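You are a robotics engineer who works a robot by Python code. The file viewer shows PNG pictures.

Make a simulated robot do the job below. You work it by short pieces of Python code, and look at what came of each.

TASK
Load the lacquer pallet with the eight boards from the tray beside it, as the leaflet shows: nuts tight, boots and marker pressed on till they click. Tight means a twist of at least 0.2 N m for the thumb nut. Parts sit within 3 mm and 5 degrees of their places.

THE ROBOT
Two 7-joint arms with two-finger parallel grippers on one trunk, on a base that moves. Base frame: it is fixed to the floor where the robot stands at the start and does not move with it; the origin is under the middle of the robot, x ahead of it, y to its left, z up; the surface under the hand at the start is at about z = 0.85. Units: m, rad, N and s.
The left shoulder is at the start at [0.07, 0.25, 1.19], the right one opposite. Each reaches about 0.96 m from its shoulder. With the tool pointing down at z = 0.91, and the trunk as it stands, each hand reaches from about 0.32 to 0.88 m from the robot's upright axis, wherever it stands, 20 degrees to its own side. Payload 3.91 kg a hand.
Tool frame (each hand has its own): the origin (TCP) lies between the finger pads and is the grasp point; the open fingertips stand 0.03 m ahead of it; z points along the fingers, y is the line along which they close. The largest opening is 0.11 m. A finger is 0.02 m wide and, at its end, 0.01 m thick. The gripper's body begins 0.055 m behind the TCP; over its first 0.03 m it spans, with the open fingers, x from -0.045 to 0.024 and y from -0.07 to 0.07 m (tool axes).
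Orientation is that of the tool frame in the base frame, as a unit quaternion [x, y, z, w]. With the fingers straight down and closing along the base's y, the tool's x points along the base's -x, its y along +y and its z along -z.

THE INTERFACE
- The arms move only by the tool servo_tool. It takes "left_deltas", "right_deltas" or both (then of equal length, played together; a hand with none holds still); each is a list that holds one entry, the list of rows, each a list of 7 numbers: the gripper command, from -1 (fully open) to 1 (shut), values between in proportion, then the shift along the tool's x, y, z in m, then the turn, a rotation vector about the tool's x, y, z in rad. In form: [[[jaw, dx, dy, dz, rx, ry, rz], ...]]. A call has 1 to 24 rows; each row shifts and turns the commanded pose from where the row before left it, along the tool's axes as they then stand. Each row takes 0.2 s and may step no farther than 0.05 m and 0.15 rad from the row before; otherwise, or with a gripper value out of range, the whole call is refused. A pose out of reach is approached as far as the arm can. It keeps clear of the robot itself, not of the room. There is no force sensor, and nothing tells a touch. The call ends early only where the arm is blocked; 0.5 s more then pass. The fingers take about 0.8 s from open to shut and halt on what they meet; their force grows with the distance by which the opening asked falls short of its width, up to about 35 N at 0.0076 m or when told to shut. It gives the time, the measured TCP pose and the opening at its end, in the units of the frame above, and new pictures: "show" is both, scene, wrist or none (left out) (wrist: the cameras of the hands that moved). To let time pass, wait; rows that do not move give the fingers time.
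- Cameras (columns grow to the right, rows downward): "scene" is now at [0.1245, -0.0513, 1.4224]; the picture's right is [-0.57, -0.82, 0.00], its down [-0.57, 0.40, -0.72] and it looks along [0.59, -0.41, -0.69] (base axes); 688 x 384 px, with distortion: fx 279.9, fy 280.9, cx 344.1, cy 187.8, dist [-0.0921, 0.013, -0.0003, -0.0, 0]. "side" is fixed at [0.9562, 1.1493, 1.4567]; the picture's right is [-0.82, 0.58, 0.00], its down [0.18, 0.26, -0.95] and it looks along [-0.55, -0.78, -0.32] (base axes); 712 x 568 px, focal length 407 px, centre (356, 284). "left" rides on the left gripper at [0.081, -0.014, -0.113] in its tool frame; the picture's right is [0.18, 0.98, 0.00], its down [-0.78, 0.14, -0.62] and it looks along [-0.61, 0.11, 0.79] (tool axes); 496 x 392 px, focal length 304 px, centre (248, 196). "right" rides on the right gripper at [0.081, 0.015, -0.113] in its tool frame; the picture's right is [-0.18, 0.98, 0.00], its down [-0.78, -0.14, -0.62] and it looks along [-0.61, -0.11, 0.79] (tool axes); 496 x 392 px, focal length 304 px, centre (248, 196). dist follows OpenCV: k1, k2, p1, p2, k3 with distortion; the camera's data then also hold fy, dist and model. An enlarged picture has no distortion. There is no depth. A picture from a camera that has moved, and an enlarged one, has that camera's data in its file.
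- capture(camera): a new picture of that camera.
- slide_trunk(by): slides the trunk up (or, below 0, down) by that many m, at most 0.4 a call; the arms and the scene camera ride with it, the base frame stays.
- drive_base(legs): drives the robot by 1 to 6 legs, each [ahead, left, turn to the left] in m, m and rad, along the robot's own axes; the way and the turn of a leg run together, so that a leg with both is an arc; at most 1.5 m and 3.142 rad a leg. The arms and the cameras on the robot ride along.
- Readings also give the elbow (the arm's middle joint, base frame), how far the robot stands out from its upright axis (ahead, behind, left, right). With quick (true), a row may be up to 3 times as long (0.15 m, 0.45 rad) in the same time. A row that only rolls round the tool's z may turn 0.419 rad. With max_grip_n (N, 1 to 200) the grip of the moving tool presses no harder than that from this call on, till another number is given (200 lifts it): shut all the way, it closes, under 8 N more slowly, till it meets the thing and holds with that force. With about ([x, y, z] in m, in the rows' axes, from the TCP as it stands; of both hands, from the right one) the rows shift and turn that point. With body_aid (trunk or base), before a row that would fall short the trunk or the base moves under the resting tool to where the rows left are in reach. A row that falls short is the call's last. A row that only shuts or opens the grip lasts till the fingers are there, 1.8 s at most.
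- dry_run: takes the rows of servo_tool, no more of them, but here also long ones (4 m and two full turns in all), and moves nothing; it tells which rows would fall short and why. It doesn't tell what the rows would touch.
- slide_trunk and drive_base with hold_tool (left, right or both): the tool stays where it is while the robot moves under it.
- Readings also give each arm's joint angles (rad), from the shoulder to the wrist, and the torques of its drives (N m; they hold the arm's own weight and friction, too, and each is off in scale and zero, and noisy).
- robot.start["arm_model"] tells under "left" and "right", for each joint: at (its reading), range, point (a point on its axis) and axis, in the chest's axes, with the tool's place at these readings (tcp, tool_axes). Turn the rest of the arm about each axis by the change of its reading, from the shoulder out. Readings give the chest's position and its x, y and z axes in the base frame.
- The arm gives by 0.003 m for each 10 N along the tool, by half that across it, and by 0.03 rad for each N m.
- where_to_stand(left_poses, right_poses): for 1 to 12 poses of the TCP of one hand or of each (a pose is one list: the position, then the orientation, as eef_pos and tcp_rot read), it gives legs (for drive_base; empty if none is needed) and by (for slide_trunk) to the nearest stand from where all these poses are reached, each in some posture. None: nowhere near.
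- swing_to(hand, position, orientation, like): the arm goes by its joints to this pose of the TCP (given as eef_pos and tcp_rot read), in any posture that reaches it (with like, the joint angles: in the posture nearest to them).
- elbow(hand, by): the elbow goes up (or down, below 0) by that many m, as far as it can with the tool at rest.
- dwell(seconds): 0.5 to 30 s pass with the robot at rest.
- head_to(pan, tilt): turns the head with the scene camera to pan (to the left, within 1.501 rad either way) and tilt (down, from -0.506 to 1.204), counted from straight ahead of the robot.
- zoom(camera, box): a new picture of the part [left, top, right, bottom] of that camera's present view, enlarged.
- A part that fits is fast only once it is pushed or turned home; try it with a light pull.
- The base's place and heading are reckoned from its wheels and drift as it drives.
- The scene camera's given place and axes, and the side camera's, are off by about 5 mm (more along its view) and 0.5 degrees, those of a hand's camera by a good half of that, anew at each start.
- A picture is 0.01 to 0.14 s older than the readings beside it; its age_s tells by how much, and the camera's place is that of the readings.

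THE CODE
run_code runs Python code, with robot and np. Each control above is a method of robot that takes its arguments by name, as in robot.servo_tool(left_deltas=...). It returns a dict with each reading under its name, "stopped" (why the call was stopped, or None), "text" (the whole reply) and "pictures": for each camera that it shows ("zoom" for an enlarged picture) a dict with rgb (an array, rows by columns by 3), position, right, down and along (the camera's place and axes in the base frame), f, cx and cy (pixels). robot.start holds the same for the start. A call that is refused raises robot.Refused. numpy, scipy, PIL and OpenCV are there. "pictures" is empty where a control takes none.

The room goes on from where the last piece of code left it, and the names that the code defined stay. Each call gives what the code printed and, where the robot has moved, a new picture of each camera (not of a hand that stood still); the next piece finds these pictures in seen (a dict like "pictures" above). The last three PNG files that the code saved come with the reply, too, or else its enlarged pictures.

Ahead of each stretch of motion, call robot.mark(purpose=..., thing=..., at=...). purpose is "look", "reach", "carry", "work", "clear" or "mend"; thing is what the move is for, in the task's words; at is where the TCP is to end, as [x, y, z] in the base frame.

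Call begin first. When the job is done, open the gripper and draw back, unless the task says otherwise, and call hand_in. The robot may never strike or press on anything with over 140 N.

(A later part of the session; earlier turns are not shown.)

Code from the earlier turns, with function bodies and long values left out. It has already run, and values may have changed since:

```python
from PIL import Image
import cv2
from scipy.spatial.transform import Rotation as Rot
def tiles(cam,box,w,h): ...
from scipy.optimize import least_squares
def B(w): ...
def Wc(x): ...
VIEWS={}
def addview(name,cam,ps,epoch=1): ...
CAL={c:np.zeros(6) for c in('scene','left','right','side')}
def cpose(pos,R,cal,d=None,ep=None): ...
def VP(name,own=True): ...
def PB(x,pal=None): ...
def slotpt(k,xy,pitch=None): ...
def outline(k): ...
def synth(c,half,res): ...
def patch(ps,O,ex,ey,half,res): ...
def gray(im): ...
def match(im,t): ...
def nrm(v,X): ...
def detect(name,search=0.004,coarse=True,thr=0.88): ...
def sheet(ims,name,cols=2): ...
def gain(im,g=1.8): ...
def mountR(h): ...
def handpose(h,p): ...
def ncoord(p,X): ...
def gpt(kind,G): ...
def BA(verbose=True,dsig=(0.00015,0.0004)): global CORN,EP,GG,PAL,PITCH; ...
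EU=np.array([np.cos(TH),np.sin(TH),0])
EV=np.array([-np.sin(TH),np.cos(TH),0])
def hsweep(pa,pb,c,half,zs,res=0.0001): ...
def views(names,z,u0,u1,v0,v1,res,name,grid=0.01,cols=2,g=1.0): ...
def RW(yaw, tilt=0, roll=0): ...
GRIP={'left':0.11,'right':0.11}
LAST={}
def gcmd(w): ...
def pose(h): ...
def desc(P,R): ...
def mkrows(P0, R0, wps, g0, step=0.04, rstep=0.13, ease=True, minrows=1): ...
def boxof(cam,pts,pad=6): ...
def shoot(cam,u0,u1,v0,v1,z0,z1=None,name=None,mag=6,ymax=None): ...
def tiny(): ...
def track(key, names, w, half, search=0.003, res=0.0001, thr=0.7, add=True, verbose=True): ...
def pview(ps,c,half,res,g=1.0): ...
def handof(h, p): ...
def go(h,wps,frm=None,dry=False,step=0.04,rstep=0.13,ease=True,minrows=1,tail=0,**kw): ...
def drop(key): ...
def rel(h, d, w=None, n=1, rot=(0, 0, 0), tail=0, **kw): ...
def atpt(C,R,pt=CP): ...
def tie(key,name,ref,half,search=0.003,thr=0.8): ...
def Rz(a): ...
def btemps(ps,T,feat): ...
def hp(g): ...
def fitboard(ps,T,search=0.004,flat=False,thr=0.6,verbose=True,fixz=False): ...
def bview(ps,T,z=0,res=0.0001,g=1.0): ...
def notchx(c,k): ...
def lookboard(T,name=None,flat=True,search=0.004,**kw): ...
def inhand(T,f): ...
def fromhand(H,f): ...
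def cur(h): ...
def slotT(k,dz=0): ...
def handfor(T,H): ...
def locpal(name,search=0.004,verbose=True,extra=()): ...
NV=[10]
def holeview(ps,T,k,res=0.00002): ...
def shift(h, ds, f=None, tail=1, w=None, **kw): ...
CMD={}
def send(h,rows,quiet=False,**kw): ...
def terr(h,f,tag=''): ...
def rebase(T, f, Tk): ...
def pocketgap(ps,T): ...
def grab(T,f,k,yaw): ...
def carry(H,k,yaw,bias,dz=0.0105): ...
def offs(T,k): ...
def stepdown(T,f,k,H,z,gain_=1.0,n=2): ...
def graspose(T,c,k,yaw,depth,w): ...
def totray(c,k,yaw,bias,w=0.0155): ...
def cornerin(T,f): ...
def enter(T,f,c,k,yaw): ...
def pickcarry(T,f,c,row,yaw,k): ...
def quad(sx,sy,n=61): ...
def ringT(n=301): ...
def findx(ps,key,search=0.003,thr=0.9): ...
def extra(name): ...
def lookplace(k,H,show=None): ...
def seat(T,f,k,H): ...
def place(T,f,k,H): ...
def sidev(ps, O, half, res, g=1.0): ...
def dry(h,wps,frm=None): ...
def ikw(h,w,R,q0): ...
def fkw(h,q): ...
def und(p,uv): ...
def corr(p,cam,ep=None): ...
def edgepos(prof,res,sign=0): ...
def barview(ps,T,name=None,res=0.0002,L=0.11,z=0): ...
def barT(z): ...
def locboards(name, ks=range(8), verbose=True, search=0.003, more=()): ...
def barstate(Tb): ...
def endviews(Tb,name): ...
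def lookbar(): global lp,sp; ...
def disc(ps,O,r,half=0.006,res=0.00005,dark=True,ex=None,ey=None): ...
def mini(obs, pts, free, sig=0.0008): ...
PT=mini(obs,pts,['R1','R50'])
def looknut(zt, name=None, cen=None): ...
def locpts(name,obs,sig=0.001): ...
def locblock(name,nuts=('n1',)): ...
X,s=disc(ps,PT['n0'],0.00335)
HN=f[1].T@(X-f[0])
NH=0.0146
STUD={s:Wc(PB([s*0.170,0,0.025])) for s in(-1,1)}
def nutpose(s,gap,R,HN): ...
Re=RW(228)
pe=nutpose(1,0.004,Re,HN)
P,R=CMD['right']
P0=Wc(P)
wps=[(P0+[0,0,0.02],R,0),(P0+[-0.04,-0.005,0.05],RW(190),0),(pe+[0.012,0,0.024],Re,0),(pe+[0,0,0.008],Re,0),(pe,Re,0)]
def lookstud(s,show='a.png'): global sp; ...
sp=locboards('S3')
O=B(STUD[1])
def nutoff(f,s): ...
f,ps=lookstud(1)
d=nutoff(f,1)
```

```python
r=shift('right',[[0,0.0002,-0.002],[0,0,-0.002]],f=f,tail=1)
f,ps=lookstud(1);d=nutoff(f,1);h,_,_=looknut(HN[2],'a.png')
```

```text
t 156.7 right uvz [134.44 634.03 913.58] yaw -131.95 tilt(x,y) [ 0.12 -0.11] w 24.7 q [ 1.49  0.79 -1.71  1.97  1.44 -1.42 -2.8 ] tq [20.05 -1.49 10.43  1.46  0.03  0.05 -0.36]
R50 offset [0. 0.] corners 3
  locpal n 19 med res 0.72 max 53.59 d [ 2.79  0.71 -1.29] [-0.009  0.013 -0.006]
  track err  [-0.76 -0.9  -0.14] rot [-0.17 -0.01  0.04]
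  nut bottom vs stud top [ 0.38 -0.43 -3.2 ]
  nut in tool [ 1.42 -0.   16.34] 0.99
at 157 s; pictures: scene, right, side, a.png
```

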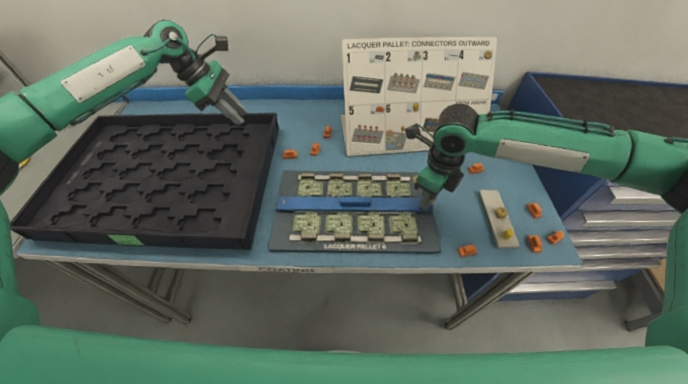

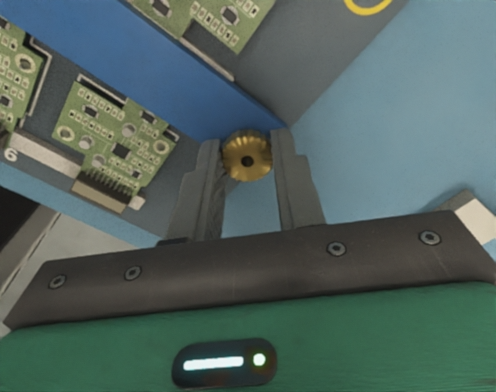

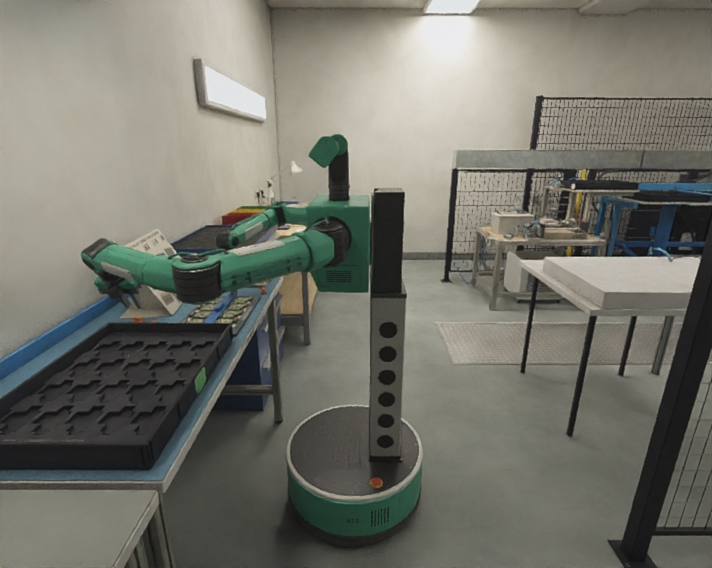

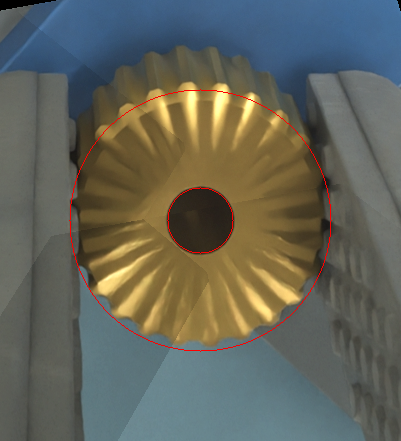

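```python
r=shift('right',[[-0.0002,0.0003,-0.0015],[0,0,-0.0015]],f=f,tail=1)
f,ps=lookstud(1);d=nutoff(f,1);h,_,_=looknut(HN[2]);tiny()
```

```text
t 157.4 right uvz [134.63 635.43 911.04] yaw -131.89 tilt(x,y) [ 0.09 -0.15] w 24.6 q [ 1.49  0.79 -1.71  1.97  1.44 -1.41 -2.8 ] tq [18.32 -1.77 10.54  0.99  0.18  0.36 -0.4 ]
R51 offset [0. 0.] corners 3
  locpal n 21 med res 0.79 max 54.24 d [ 2.27  1.59 -0.94] [-0.008  0.019 -0.01 ]
  track err  [-0.79 -0.75  0.68] rot [-0.18 -0.07  0.1 ]
  nut bottom vs stud top [ 0.17  0.03 -5.39]
  nut in tool [ 1.52  0.03 16.34] 0.96
at 157 s; pictures: scene, side, t.png
```

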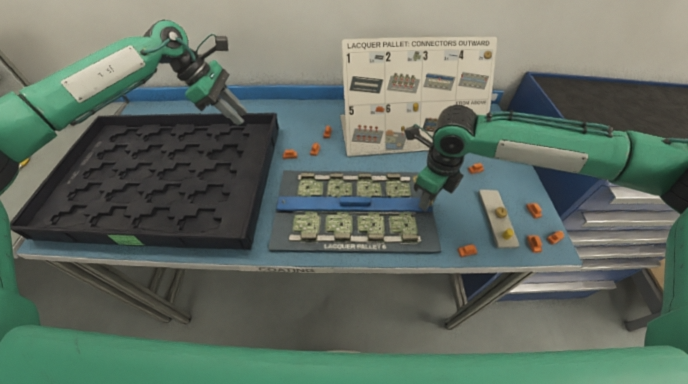

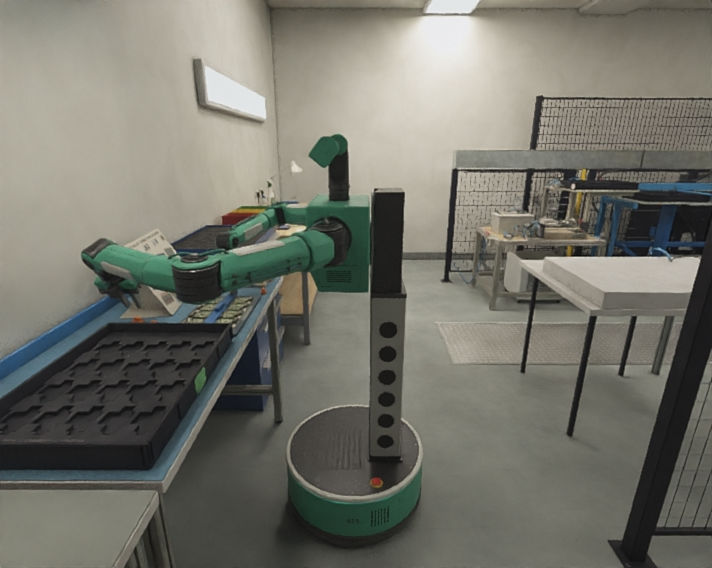

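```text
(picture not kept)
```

```python
def send(h,rows,quiet=False,**kw):
    a=np.array(kw.get('about',[0,0,0]),float)
    for i in range(0,len(rows),24):
        r=robot.servo_tool(**{h+'_deltas':[rows[i:i+24]]},**kw)
        for w in rows[i:i+24]:
            Rn=CMD[h][1]@Rot.from_rotvec(w[4:]).as_matrix();CMD[h][0]=CMD[h][0]+CMD[h][1]@(a+w[1:4])-Rn@a;CMD[h][1]=Rn
        if r['stopped']: print('STOPPED',r['stopped'],r['text'][:400]);break
    LAST[h]=r;p=robot.capture(camera=h)['pictures'][h];P,R=handpose(h,p)
    if not quiet: print('t %.1f'%r['time'],h,desc(P,R),'w %.1f'%(r[h+'_grip_width']*1000),'q',np.round(r[h+'_joint angles'],2),'tq',np.round(r[h+'_joint torques'],2))
    return r
def roll(ang,step=0.4,ab=None,w=None,**kw):
    n=int(np.ceil(abs(ang)/step-1e-6));w=GRIP['right'] if w is None else w;GRIP['right']=w
    if ab is not None: kw['about']=[float(ab[0]),float(ab[1]),0.0]
    return send('right',[[gcmd(w),0,0,0,0,0,float(ang/n)]]*n,**kw)
robot.mark(purpose="work",thing="first thumb nut (screw it down)",at=list(f[0]-[0,0,0.004]))
r=roll(2.8,ab=[0.0015,0])
f,ps=lookstud(1);d=nutoff(f,1);h,_,_=looknut(HN[2],'a.png')
```

```text
t 159.3 right uvz [130.68 637.5  910.76] yaw 67.45 tilt(x,y) [-0.09  0.01] w 24.5 q [ 1.41  0.79 -1.6   1.97  1.4  -1.48 -0.01] tq [20.09  0.88 10.2   2.23  0.21 -0.36 -0.36]
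R52 offset [0. 0.] corners 2
  locpal n 17 med res 1.05 max 5.49 d [ 1.28  0.66 -1.29] [-0.032 -0.001  0.232]
  track err  [-1.07 -0.75  0.  ] rot [-0.07 -0.    0.11]
  nut bottom vs stud top [-0.29  0.14 -6.06]
  nut in tool [ 1.81  0.03 16.34] 0.98
at 159 s; pictures: scene, right, side, a.png
```

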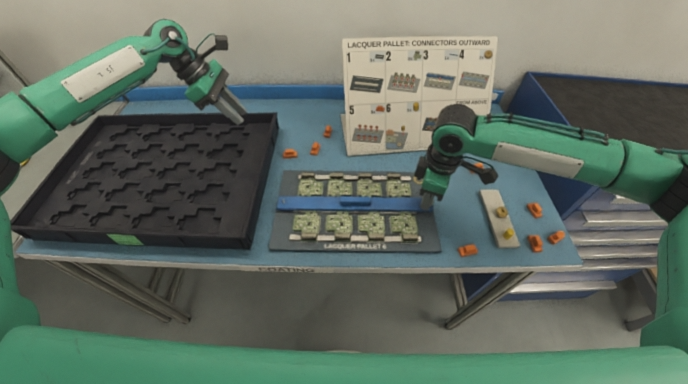

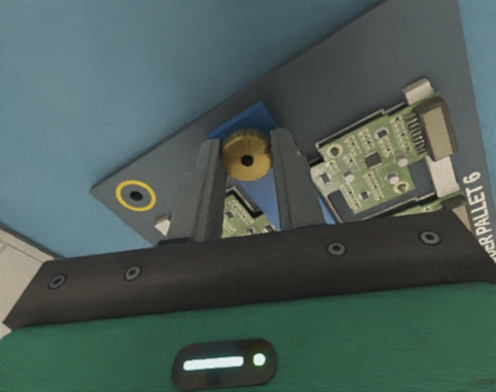

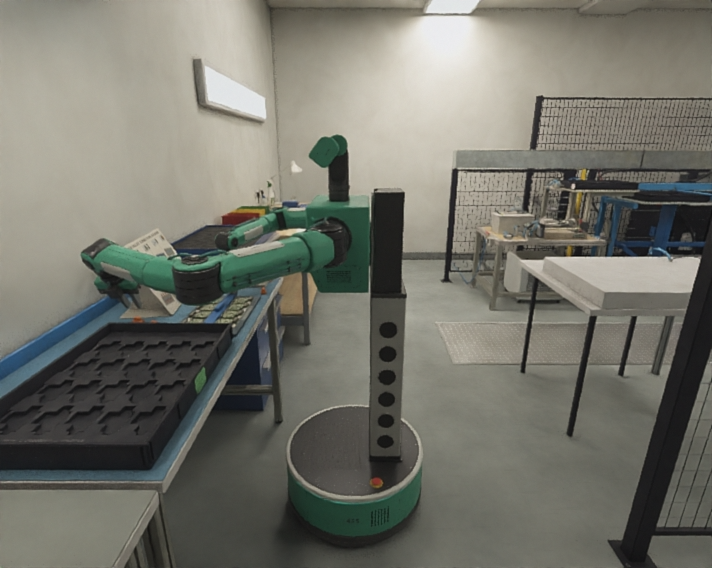

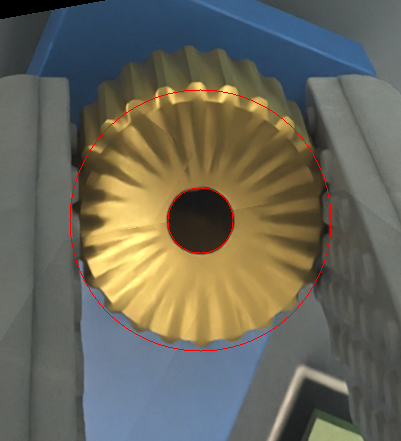

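```python
rows=[[1,0,0,0.0009,0,0,0.1]]+[[1,0,0,0,0,0,0.395]]*7
r=send('right',rows,about=[0.0017,0,0])
f,ps=lookstud(1);d=nutoff(f,1);h,_,_=looknut(HN[2],'a.png')
```

```text
t 161.4 right uvz [135.08 636.29 910.29] yaw -96.86 tilt(x,y) [0.12 0.45] w 24.5 q [ 1.28  0.8  -1.44  1.97  1.35 -1.57  2.83] tq [18.53  2.38  9.91  1.83 -0.13 -0.09 -0.33]
R53 offset [0. 0.] corners 0
  locpal n 16 med res 0.49 max 2.98 d [ 1.58  1.61 -1.3 ] [0.006 0.015 0.332]
  track err  [-0.6  -0.77  0.45] rot [-0.08  0.46  0.05]
  nut bottom vs stud top [ 0.61 -0.   -6.5 ]
  nut in tool [ 1.8   0.   16.34] 0.97
at 161 s; pictures: scene, right, side, a.png
```

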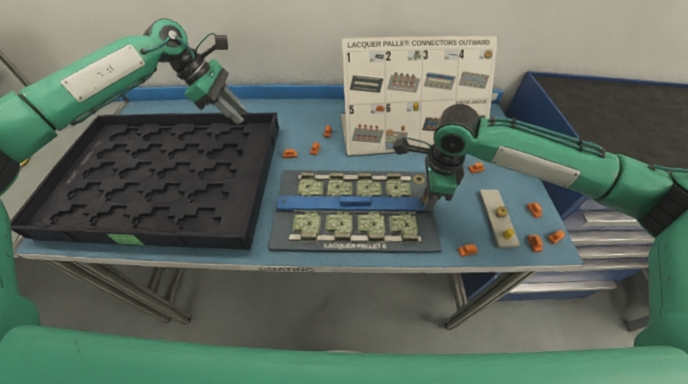

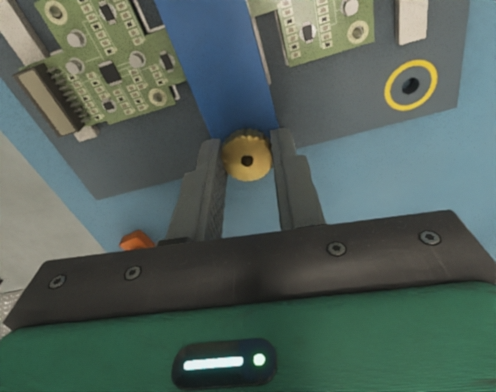

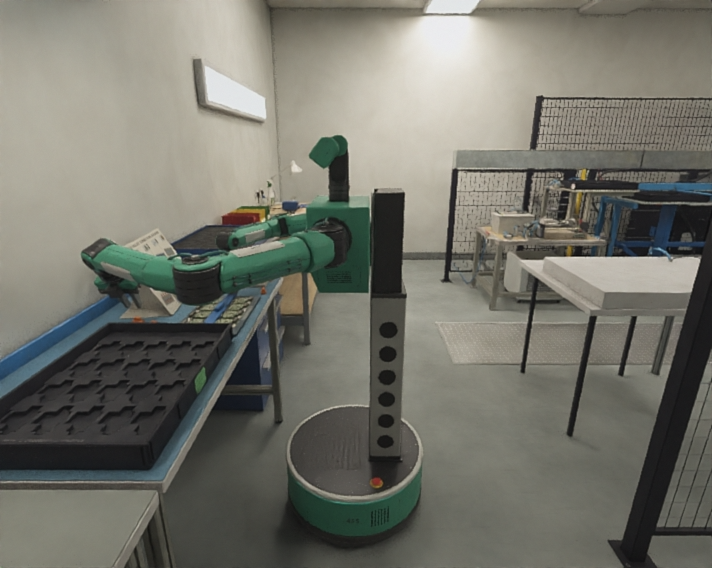

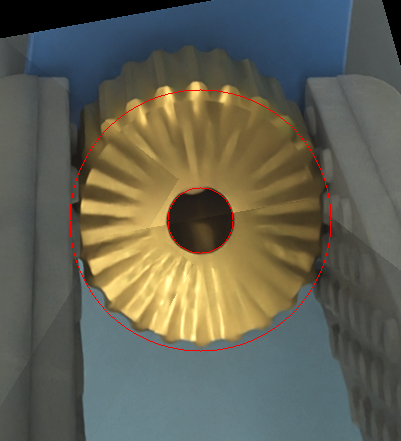

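```python
def nutz(ps,s):
    # height of the nut's top where the ray through its hole meets the stud's axis
    X,sc=disc(ps,B(STUD[s]+[0,0,0.0075]),0.00335,half=0.004);C=ps[0]['position'];dv=X-C;A=B(STUD[s]);t=((A-C)[:2]@dv[:2])/(dv[:2]@dv[:2]);Y=C+t*dv
    print('  nut bottom by ray %.2f (miss %.2f, score %.2f)'%((Y[2]-NH-A[2])*1000,np.linalg.norm((Y-A)[:2])*1000,sc));return Y[2]-NH-A[2]
nutz(ps,1)
W_OPEN=0.033;g=gcmd(W_OPEN);GRIP['right']=W_OPEN
r=send('right',[[g,0,0,0,0,0,0]]+[[g,0,0,0,0,0,-0.404]]*14,about=[0.0015,0,0])
f,ps=lookstud(1);zn=nutz(ps,1);print('TCP vs stud',(Wc(f[0])-STUD[1])*1000,r['right_elbow'])
shoot('scene',-0.25,0.17,0.51,0.77,0.86,0.9,name='S3');sp=locboards('S3')
O=B(STUD[1]);sheet([sidev(sp,O,(0.025,0.03),0.0001,1.3),gain(patch(ps,O+[0,0,NH+zn],EU,EV,(0.025,0.03),0.0001),1.3)],'a.png',2)
```

```text
nut bottom by ray -6.14 (miss 0.07, score 0.97)
t 165.1 right uvz [133.9  635.43 909.14] yaw -132.50 tilt(x,y) [ 0.07 -0.22] w 32.6 q [ 1.5   0.79 -1.73  1.97  1.44 -1.4  -2.8 ] tq [19.54 -1.18 10.56  1.48  0.12  0.13 -0.36]
R54 offset [0. 0.] corners 2
  locpal n 21 med res 0.72 max 54.91 d [ 1.8   0.44 -1.27] [0.001 0.002 0.08 ]
  track err  [-0.62 -0.28 -0.68] rot [-0.21 -0.12  0.09]
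  nut bottom by ray -6.23 (miss 0.07, score 0.95)
TCP vs stud [ 1.7357 -0.5075 23.3019] [0.1276, -0.6508, 1.1646]
S3 offset [0. 0.] corners 3
  locpal n 104 med res 0.33 max 1.51 d [-0.23 -0.78 -0.37] [ 0.002 -0.058  0.064]
at 165 s; pictures: scene, right, side, a.png
```

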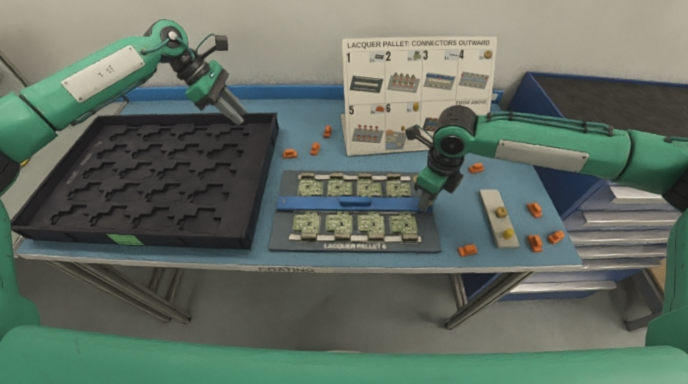

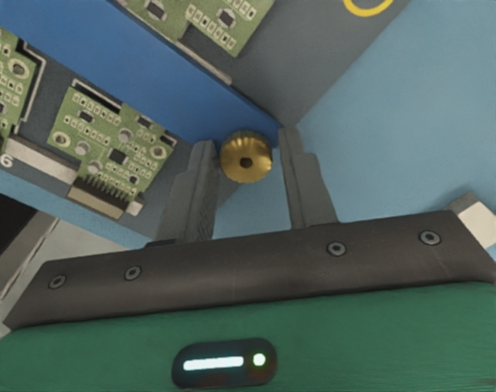

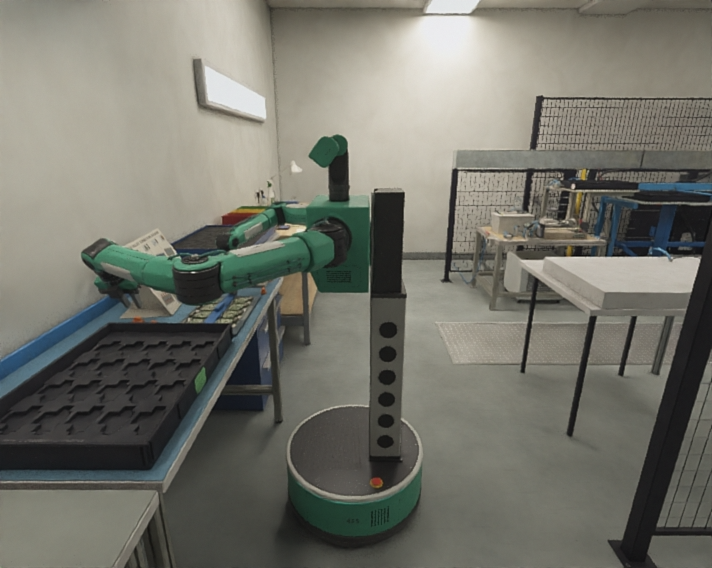

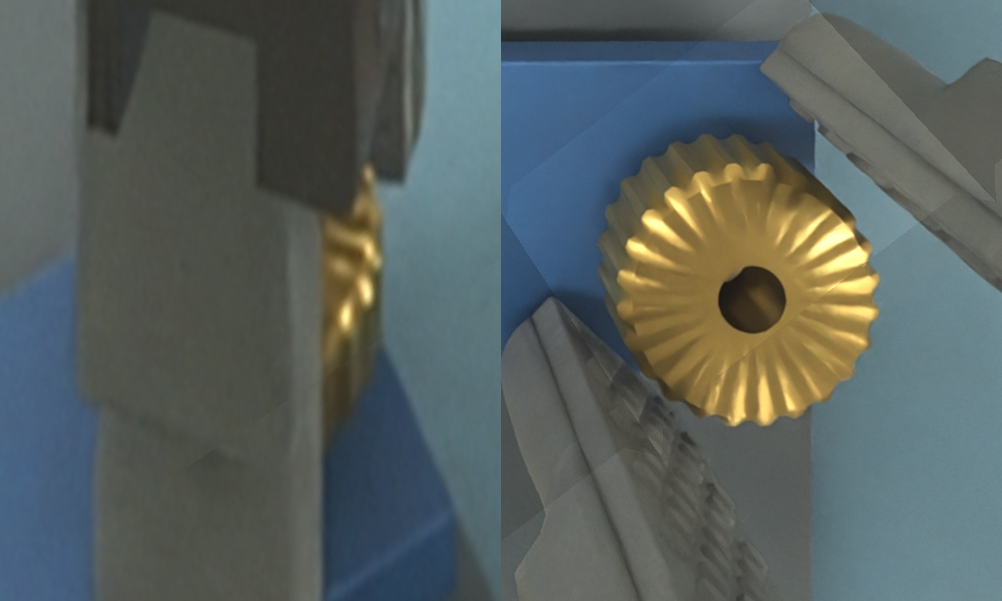

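```python
def centre_rows(s,z=None,bias=(-0.00085,-0.00065,-0.0003)):
    P,R=CMD['right'];t=STUD[s]+[0,0,0.0233 if z is None else z]-np.array(bias);d=R.T@(B(t)-P)
    return [[gcmd(GRIP['right'])]+[float(x) for x in d]+[0,0,0]]
def stroke(s,ang=5.65,pre=[],grip=20):
    n=int(np.ceil(ang/0.41));GRIP['right']=0
    r=send('right',pre+[[1,0,0,0,0,0,0]]+[[1,0,0,0,0,0,ang/n]]*n,max_grip_n=grip)
    f,ps=lookstud(s);zn=nutz(ps,s);return f,ps,zn
def rewind(ang=5.65):
    n=int(np.ceil(ang/0.41));g=gcmd(W_OPEN);GRIP['right']=W_OPEN
    return send('right',[[g,0,0,0,0,0,0]]+[[g,0,0,0,0,0,-ang/n]]*n,quiet=True)
f,ps,zn=stroke(1,pre=centre_rows(1))
rewind();f,ps,zn=stroke(1)
tiny()
```

```text
t 169.3 right uvz [133.27 636.44 906.23] yaw -96.34 tilt(x,y) [-0.09 -0.1 ] w 24.4 q [ 1.27  0.79 -1.45  1.97  1.34 -1.57  2.83] tq [22.72 -1.22 13.44  3.05  0.02  0.75 -0.42]
R55 offset [0. 0.] corners 0
  locpal n 20 med res 0.60 max 69.61 d [ 1.63  0.91 -0.33] [0.046 0.073 0.026]
  track err  [-0.11 -0.75 -2.24] rot [-0.01 -0.12 -0.08]
  nut bottom by ray -7.08 (miss 0.02, score 0.95)
t 177.0 right uvz [132.32 637.33 907.47] yaw -96.05 tilt(x,y) [0.25 0.14] w 25.0 q [ 1.28  0.79 -1.45  1.97  1.35 -1.57  2.82] tq [21.7   1.54 12.41  1.19 -0.55 -0.07 -0.32]
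R56 offset [0. 0.] corners 0
  locpal n 20 med res 0.53 max 68.61 d [ 1.13  2.   -0.58] [0.024 0.024 0.275]
  track err  [-1.58 -0.46 -1.28] rot [-0.26  0.17  0.46]
  nut bottom by ray -8.01 (miss 0.03, score 0.94)
at 177 s; pictures: scene, right, side, t.png
```

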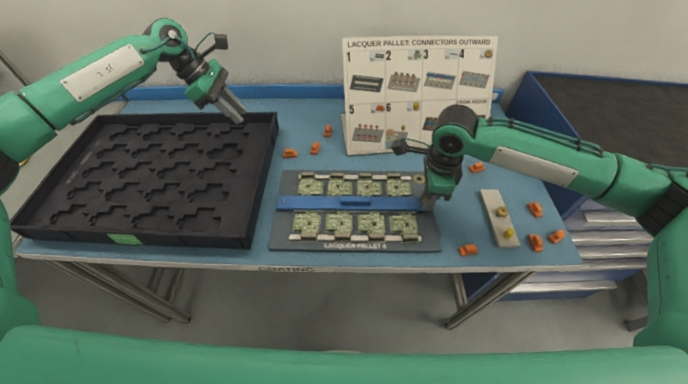

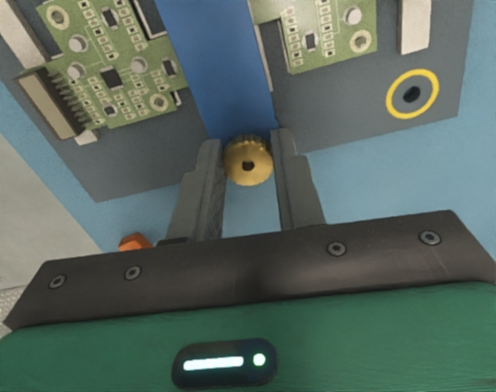

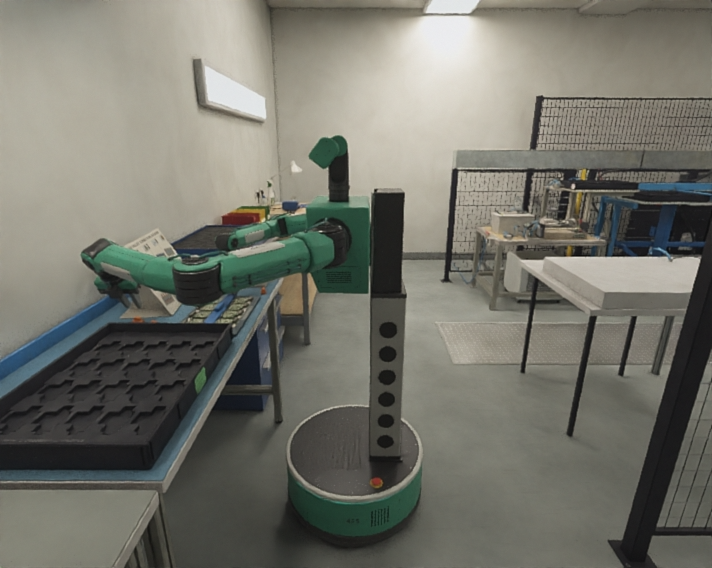

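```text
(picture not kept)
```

```python
def barleft():
    shoot('left',-0.24,-0.12,0.55,0.75,0.86,0.9,name='Lp1');lp=locboards('Lp1',[0,4],verbose=False)
    return lp,patch(lp,PB([-0.170,0,0.0155]),EU,EV,(0.025,0.03),0.0001)
lp,BL0=barleft()
def barlift():
    lp,im=barleft();o,s=match(gray(im),gray(BL0)[30:-30,30:180]);o=o+[(im.shape[1]-1)/2-(30+179)/2,0];print('  free end picture shift mm',(o*0.1).round(2),round(s,2));return im
rewind();f,ps,zn=stroke(1);im=barlift();sheet([BL0,im],'a.png')
```

```text
Lp1 offset [0. 0.] corners 0
t 185.3 right uvz [132.97 635.17 906.73] yaw -96.24 tilt(x,y) [0.33 0.25] w 25.2 q [ 1.27  0.79 -1.45  1.97  1.34 -1.56  2.83] tq [22.88  0.93 13.56  3.25  0.22  0.24 -0.43]
R57 offset [0. 0.] corners 0
  locpal n 21 med res 0.54 max 71.62 d [ 2.91  0.29 -0.16] [-0.005 -0.007  0.005]
  track err  [-0.64 -0.47 -1.61] rot [-0.29  0.29 -0.  ]
  nut bottom by ray -8.98 (miss 0.12, score 0.92)
Lp1 offset [0. 0.] corners 0
  free end picture shift mm [0.03 0.  ] 0.99
at 185 s; pictures: scene, side, a.png
```

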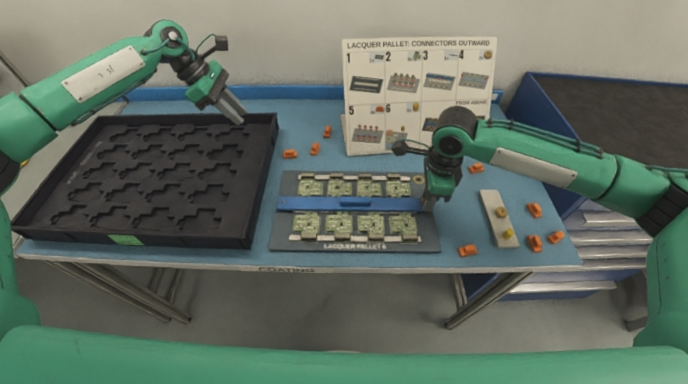

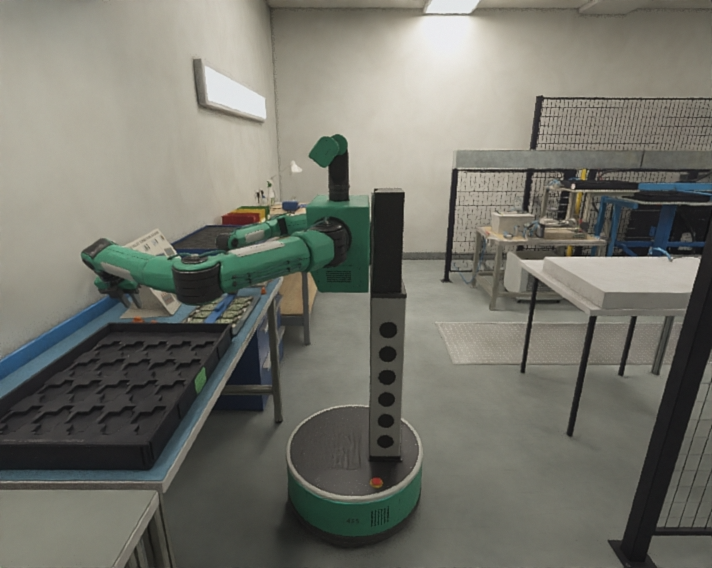

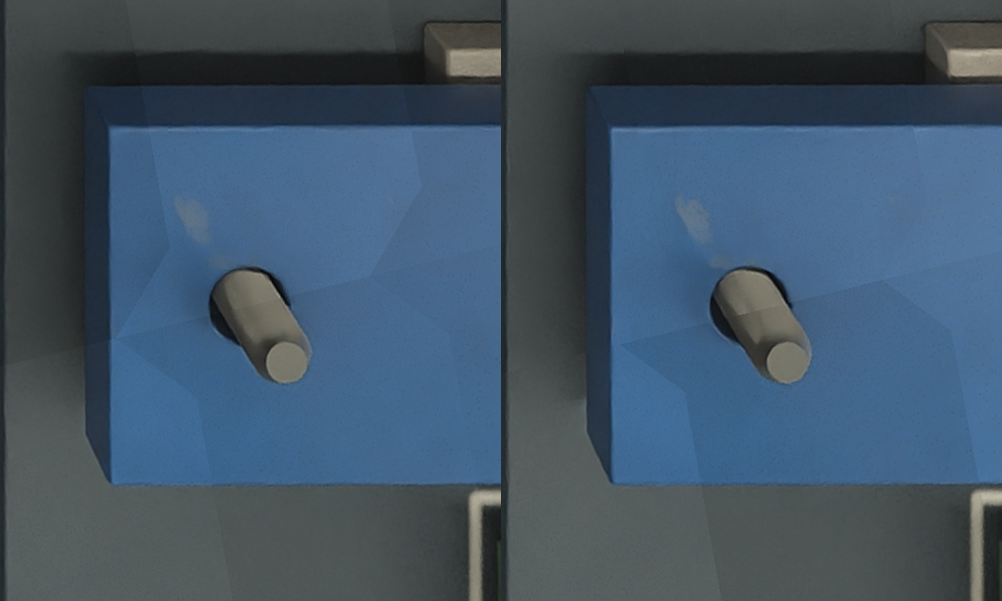

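```python
def barlift(verbose=True):
    lp,im=barleft();o,s=match(gray(im),gray(BL0)[30:-30,30:180]);o=(o+[(im.shape[1]-1)/2-(30+179)/2,0])*0.1
    if verbose: print('  free end picture shift mm',o.round(2),round(s,2))
    return o,im
rewind();GRIP['right']=0
r=send('right',[[1,0,0,0,0,0,0]]+[[1,0,0,0,0,0,0.4]]*2,max_grip_n=20)
for i in range(7):
    o,im=barlift();tq=r['right_joint torques'][6]
    if tq>-0.2 or np.linalg.norm(o)>0.4 or r['right_joint angles'][6]>2.2: break
    r=roll(0.7,step=0.35)
f,ps=lookstud(1);zn=nutz(ps,1);sheet([BL0,im],'a.png')
```

```text
t 191.3 right uvz [132.55 634.92 908.38] yaw -178.19 tilt(x,y) [-0.05 -0.06] w 24.9 q [ 1.48  0.79 -1.7   1.97  1.44 -1.42 -2.  ] tq [18.4  -2.08 10.21  1.16  0.12  0.31 -0.46]
Lp1 offset [0. 0.] corners 0
  free end picture shift mm [ 0.02 -0.  ] 0.96
t 192.2 right uvz [130.56 636.32 909.65] yaw 141.42 tilt(x,y) [ 0.06 -0.17] w 24.9 q [ 1.45  0.79 -1.67  1.97  1.42 -1.44 -1.3 ] tq [18.76 -1.51 10.33  2.02  0.18  0.49 -0.39]
Lp1 offset [0. 0.] corners 0
  free end picture shift mm [ 0.02 -0.02] 0.94
t 193.0 right uvz [131.43 636.68 908.78] yaw 101.24 tilt(x,y) [-0.1 -0. ] w 24.9 q [ 1.43  0.79 -1.64  1.97  1.41 -1.45 -0.6 ] tq [19.55 -1.02 11.    1.93  0.11  0.18 -0.3 ]
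Lp1 offset [0. 0.] corners 0
  free end picture shift mm [ 0.08 -0.46] 0.96
R58 offset [0. 0.] corners 1
  locpal n 10 med res 1.02 max 4.46 d [ 0.85 -0.08 -0.79] [-0.01  -0.017  0.158]
  track err  [-0.7  -0.64 -0.19] rot [-0.08 -0.02 -0.04]
  nut bottom by ray -9.38 (miss 0.12, score 0.86)
at 193 s; pictures: scene, right, side, a.png
```

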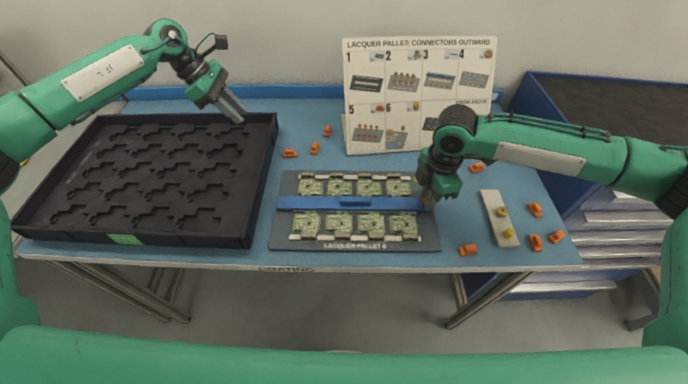

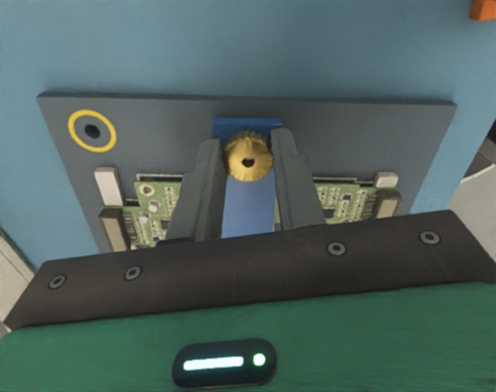

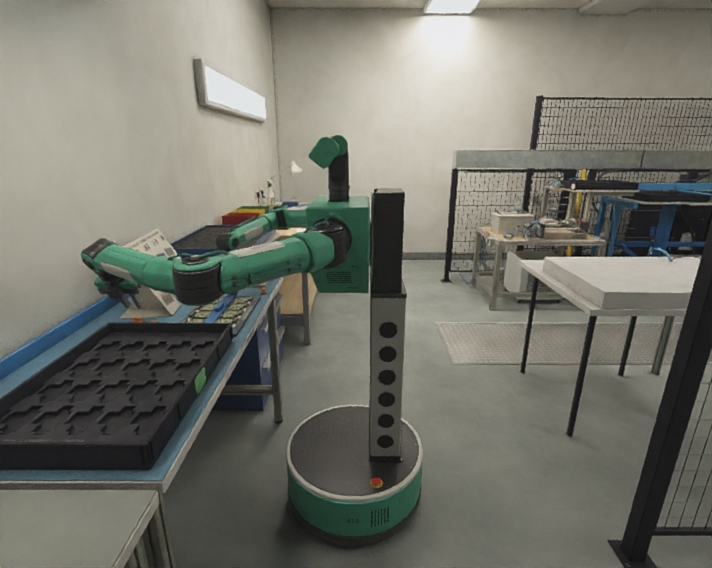

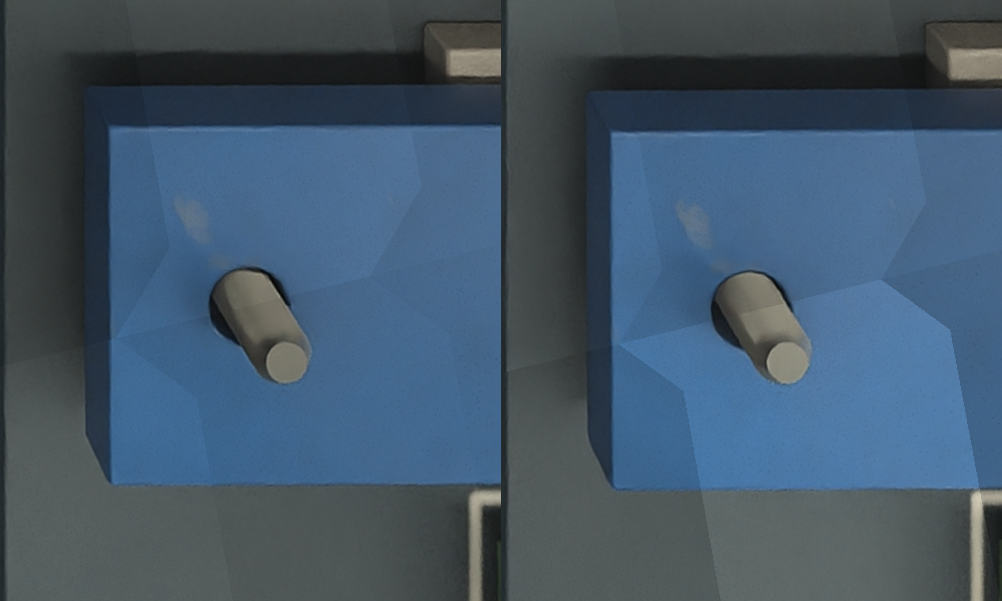

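```python
r=roll(0.3,step=0.15);o,im=barlift()
shoot('scene',-0.25,0.17,0.51,0.77,0.86,0.9,name='S4');sp4=locboards('S4')
a=patch(VP('S3'),PB([-0.170,0,0.0155]),EU,EV,(0.025,0.03),0.0001);b=patch(sp4,PB([-0.170,0,0.0155]),EU,EV,(0.025,0.03),0.0001)
o2,s=match(gray(b),gray(a)[30:-30,30:180]);print('scene shift',(o2+[(b.shape[1]-1)/2-(30+179)/2,0])*0.1,s)
sheet([BL0,im,a,b],'a.png',4)
```

```text
t 193.7 right uvz [132.37 635.58 907.73] yaw 84.20 tilt(x,y) [0.02 0.06] w 24.9 q [ 1.42  0.8  -1.62  1.97  1.4  -1.46 -0.3 ] tq [19.7  -0.57 11.45  2.1   0.22  0.26 -0.37]
Lp1 offset [0. 0.] corners 0
  free end picture shift mm [ 0.16 -0.77] 0.96
S4 offset [0. 0.] corners 2
  locpal n 105 med res 0.31 max 1.38 d [-0.03 -0.58 -0.27] [ 0.003 -0.044  0.056]
scene shift [-0.0806 -0.0948] 0.9795977473258972
at 194 s; pictures: scene, right, side
```

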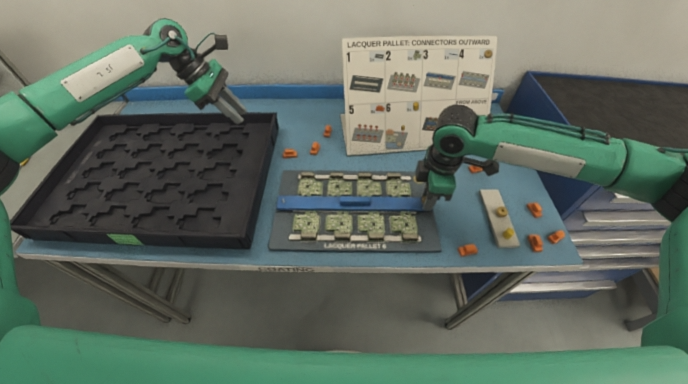

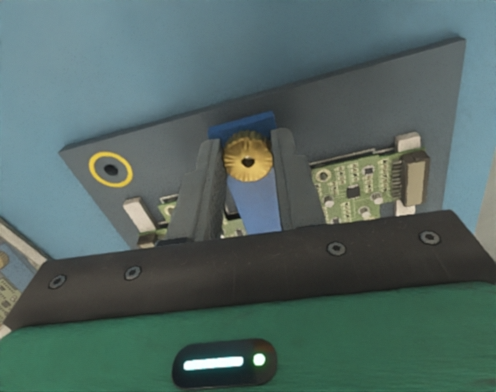

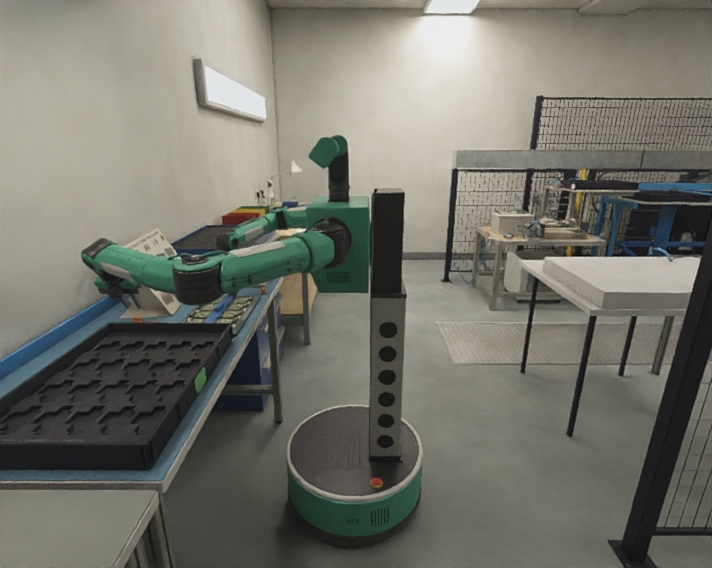

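```python
robot.mark(purpose="clear",thing="first thumb nut (snug)",at=list(CMD['right'][0]+[0,0,0.02]))
rel('right',[0,0,0],w=0.034,quiet=True)
P,R=CMD['right'];P0=Wc(P);n1=Wc(PT['n1']);RB=np.array([-0.0004,0.0006,-0.0003])
robot.mark(purpose="reach",thing="second thumb nut",at=list(B(n1+[0,0,0.017])))
pe=n1+[0,0,0.0168]-RB
wps=[(P0+[0,0,0.022],R,0.036),(P0+[0.05,-0.005,0.04],RW(115),0.038),(pe+[-0.015,0,0.04],RW(178),0.038),(pe+[0,0,0.014],RW(180),0.038),(pe+[0,0,0.006],RW(180),0.038)]
r=go('right',wps,frm=(P,R),tail=1)
shoot('right',0.28,0.345,0.54,0.70,0.86,0.885,name='R60',mag=6);ps=locblock('R60');f=handof('right',ps[0]);terr('right',f)
print('nut vs TCP',(n1-Wc(f[0]))*1000)
views([ps],0.876,0.28,0.35,0.55,0.70,0.0002,'a.png',cols=1,g=1.2)
```

```text
t 198.3 right uvz [316.7  615.51 898.5 ] yaw 179.86 tilt(x,y) [ 0.06 -0.06] w 37.7 q [ 1.44  1.2  -1.67  1.98  1.44 -1.38 -2.37] tq [14.58  0.43 10.37  1.88  0.03  0.12 -0.32]
  loc 1 d [-0.38  1.26 -0.55] max res 0.07
  track err  [-0.29 -0.18 -1.14] rot [-0.06  0.06 -0.14]
nut vs TCP [ -0.1137   0.7837 -21.9603]
at 198 s; pictures: scene, right, side, a.png
```

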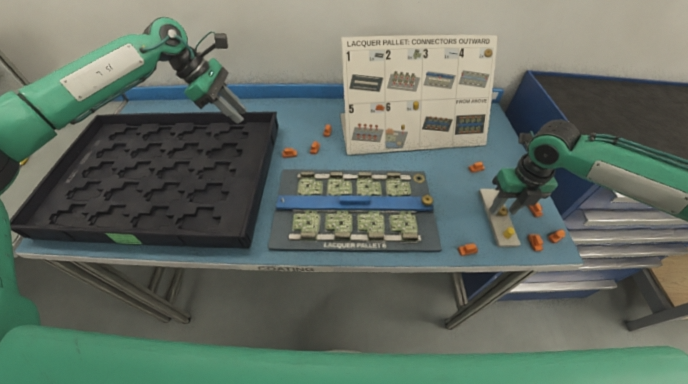

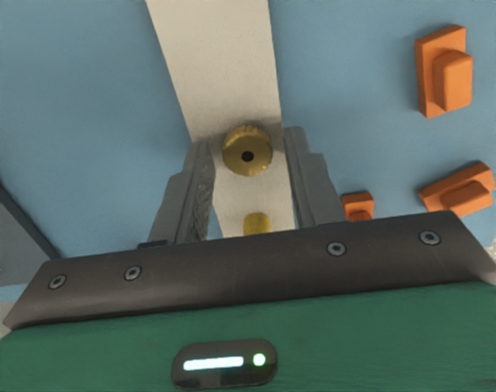

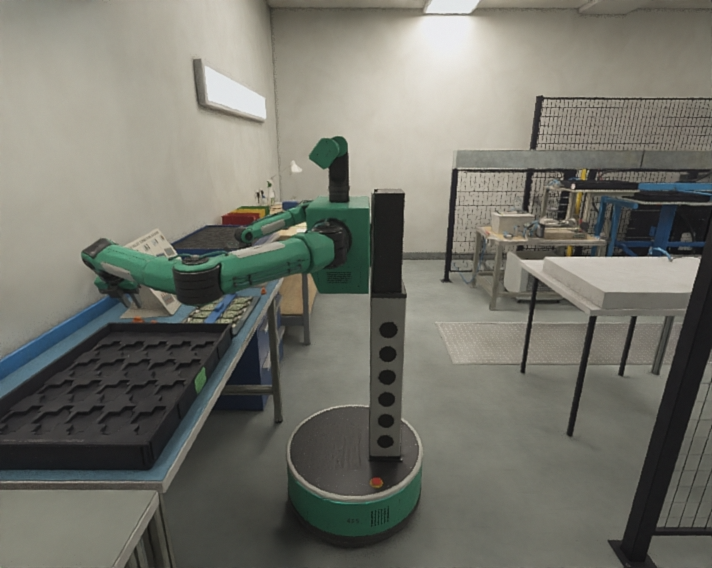

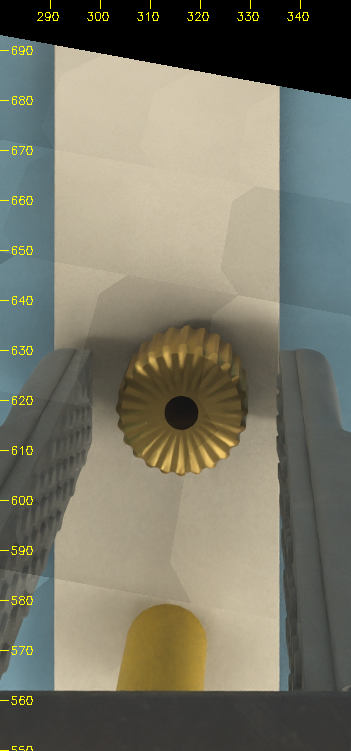

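```python
VIEWS['R60']['ps']+=tiles('right',[400,10,496,225],83,66)
shift('right',[[0,0.0006,-0.0052]],f=f,tail=0,quiet=True)
r=rel('right',[0,0,0],w=0,max_grip_n=20)
def blockz(name,v0=0.645,v1=0.675):
    ps=VP(name);zb=0.8612;e=[]
    for u,sg in((0.28636,1),(0.3363,-1)):
        im=patch(ps,B([u,(v0+v1)/2,zb]),EU,EV,(0.004,(v1-v0)/2),0.00005);e.append(u+edgepos(im[...,0].astype(float).mean(0),0.00005,sg)[0])
    C=ps[0]['position'];dz=(C[2]-zb)*(0.04994/(e[1]-e[0])-1);print('  block width %.2f -> camera dz %.2f'%((e[1]-e[0])*1000,dz*1000));VIEWS[name]['d'][2]+=dz;return dz
shoot('right',0.28,0.345,0.60,0.68,0.86,0.877,name='R61',mag=6);blockz('R61');ps=VP('R61');f=handof('right',ps[0])
X,s=disc(ps,PT['n1'],0.00335);HN=f[1].T@(X-f[0]);print('nut in tool',HN*1000,s)
Re=RW(243);pe=nutpose(-1,0.004,Re,HN)-np.array([-0.001,-0.0004,-0.0003]);P,R=CMD['right'];P0=Wc(P)
robot.mark(purpose="carry",thing="second thumb nut onto the left stud",at=list(B(pe-[0,0,0.009])))
wps=[(P0+[0,0,0.02],R,0),(P0+[-0.04,0.003,0.055],RW(187),0),([-0.05,0.635,0.955],RW(222),0),(pe+[0.015,0,0.028],Re,0),(pe+[0,0,0.008],Re,0),(pe,Re,0)]
dry('right',wps,(P,R))
q,e=ikw('right',pe,Re,[1.5,0,-1.7,1.5,1.6,-1.4,-2.7]);print(q,e)
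tiny()
```

```text
t 200.4 right uvz [318.   614.89 894.42] yaw 179.96 tilt(x,y) [0.16 0.01] w 24.6 q [ 1.42  1.2  -1.67  1.97  1.43 -1.37 -2.37] tq [15.29  0.4  10.68  1.15  0.14  0.07 -0.42]
  block width 50.51 -> camera dz -1.66
nut in tool [ 0.9361  0.0002 16.7666] 0.9919238090515137
16 16 every row is in reach
[ 1.7181 -0.098  -1.9592  1.448   1.7794 -1.1934 -2.7821] 2.2431054853627788e-06
at 200 s; pictures: scene, right, side, t.png
```

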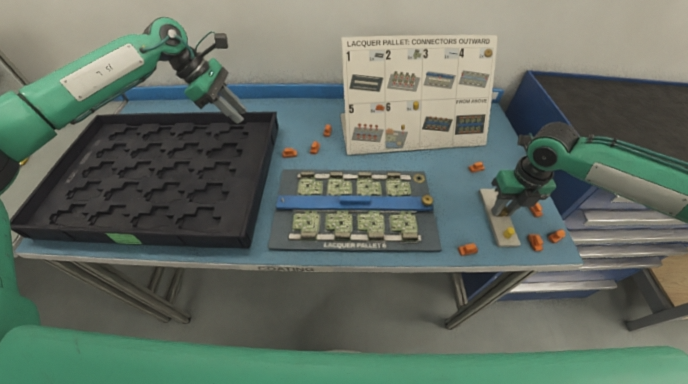

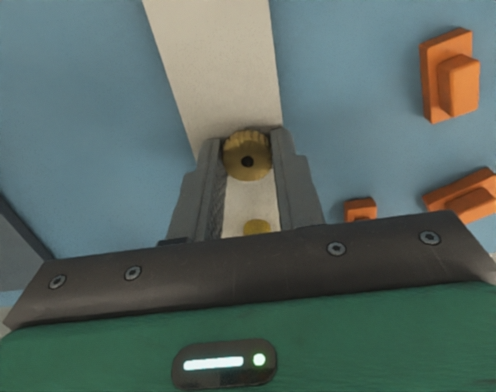

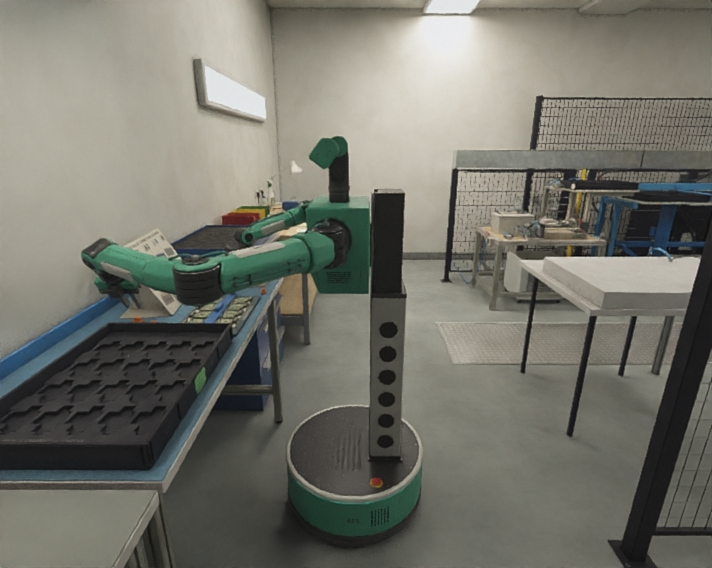

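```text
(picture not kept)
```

```python
r=go('right',wps,frm=(P,R),step=0.04,tail=1)
f,ps=lookstud(-1);d=nutoff(f,-1)
lp,im=barleft();O=B(STUD[-1])
sheet([sidev(lp,O,(0.025,0.03),0.0001,1.3),gain(patch(ps,f[0]+f[1]@HN,EU,EV,(0.025,0.03),0.0001),1.3)],'a.png',2)
```

```text
t 204.5 right uvz [-206.9   636.16  922.04] yaw -117.06 tilt(x,y) [-0.06  0.03] w 24.6 q [ 1.48 -0.03 -1.65  1.47  1.48 -1.48 -2.75] tq [23.44 -2.14 11.28  1.5   0.15  0.23 -0.4 ]
R59 offset [0. 0.] corners 1
  locpal n 15 med res 12.16 max 32.91 d [0.05 0.91 0.06] [-0.006  0.009  0.029]
  track err  [-0.33 -1.29  1.86] rot [ 0.06 -0.01 -0.03]
  nut bottom vs stud top [ 0.67 -0.87  6.16]
Lp1 offset [0. 0.] corners 0
at 205 s; pictures: scene, right, side, a.png
```

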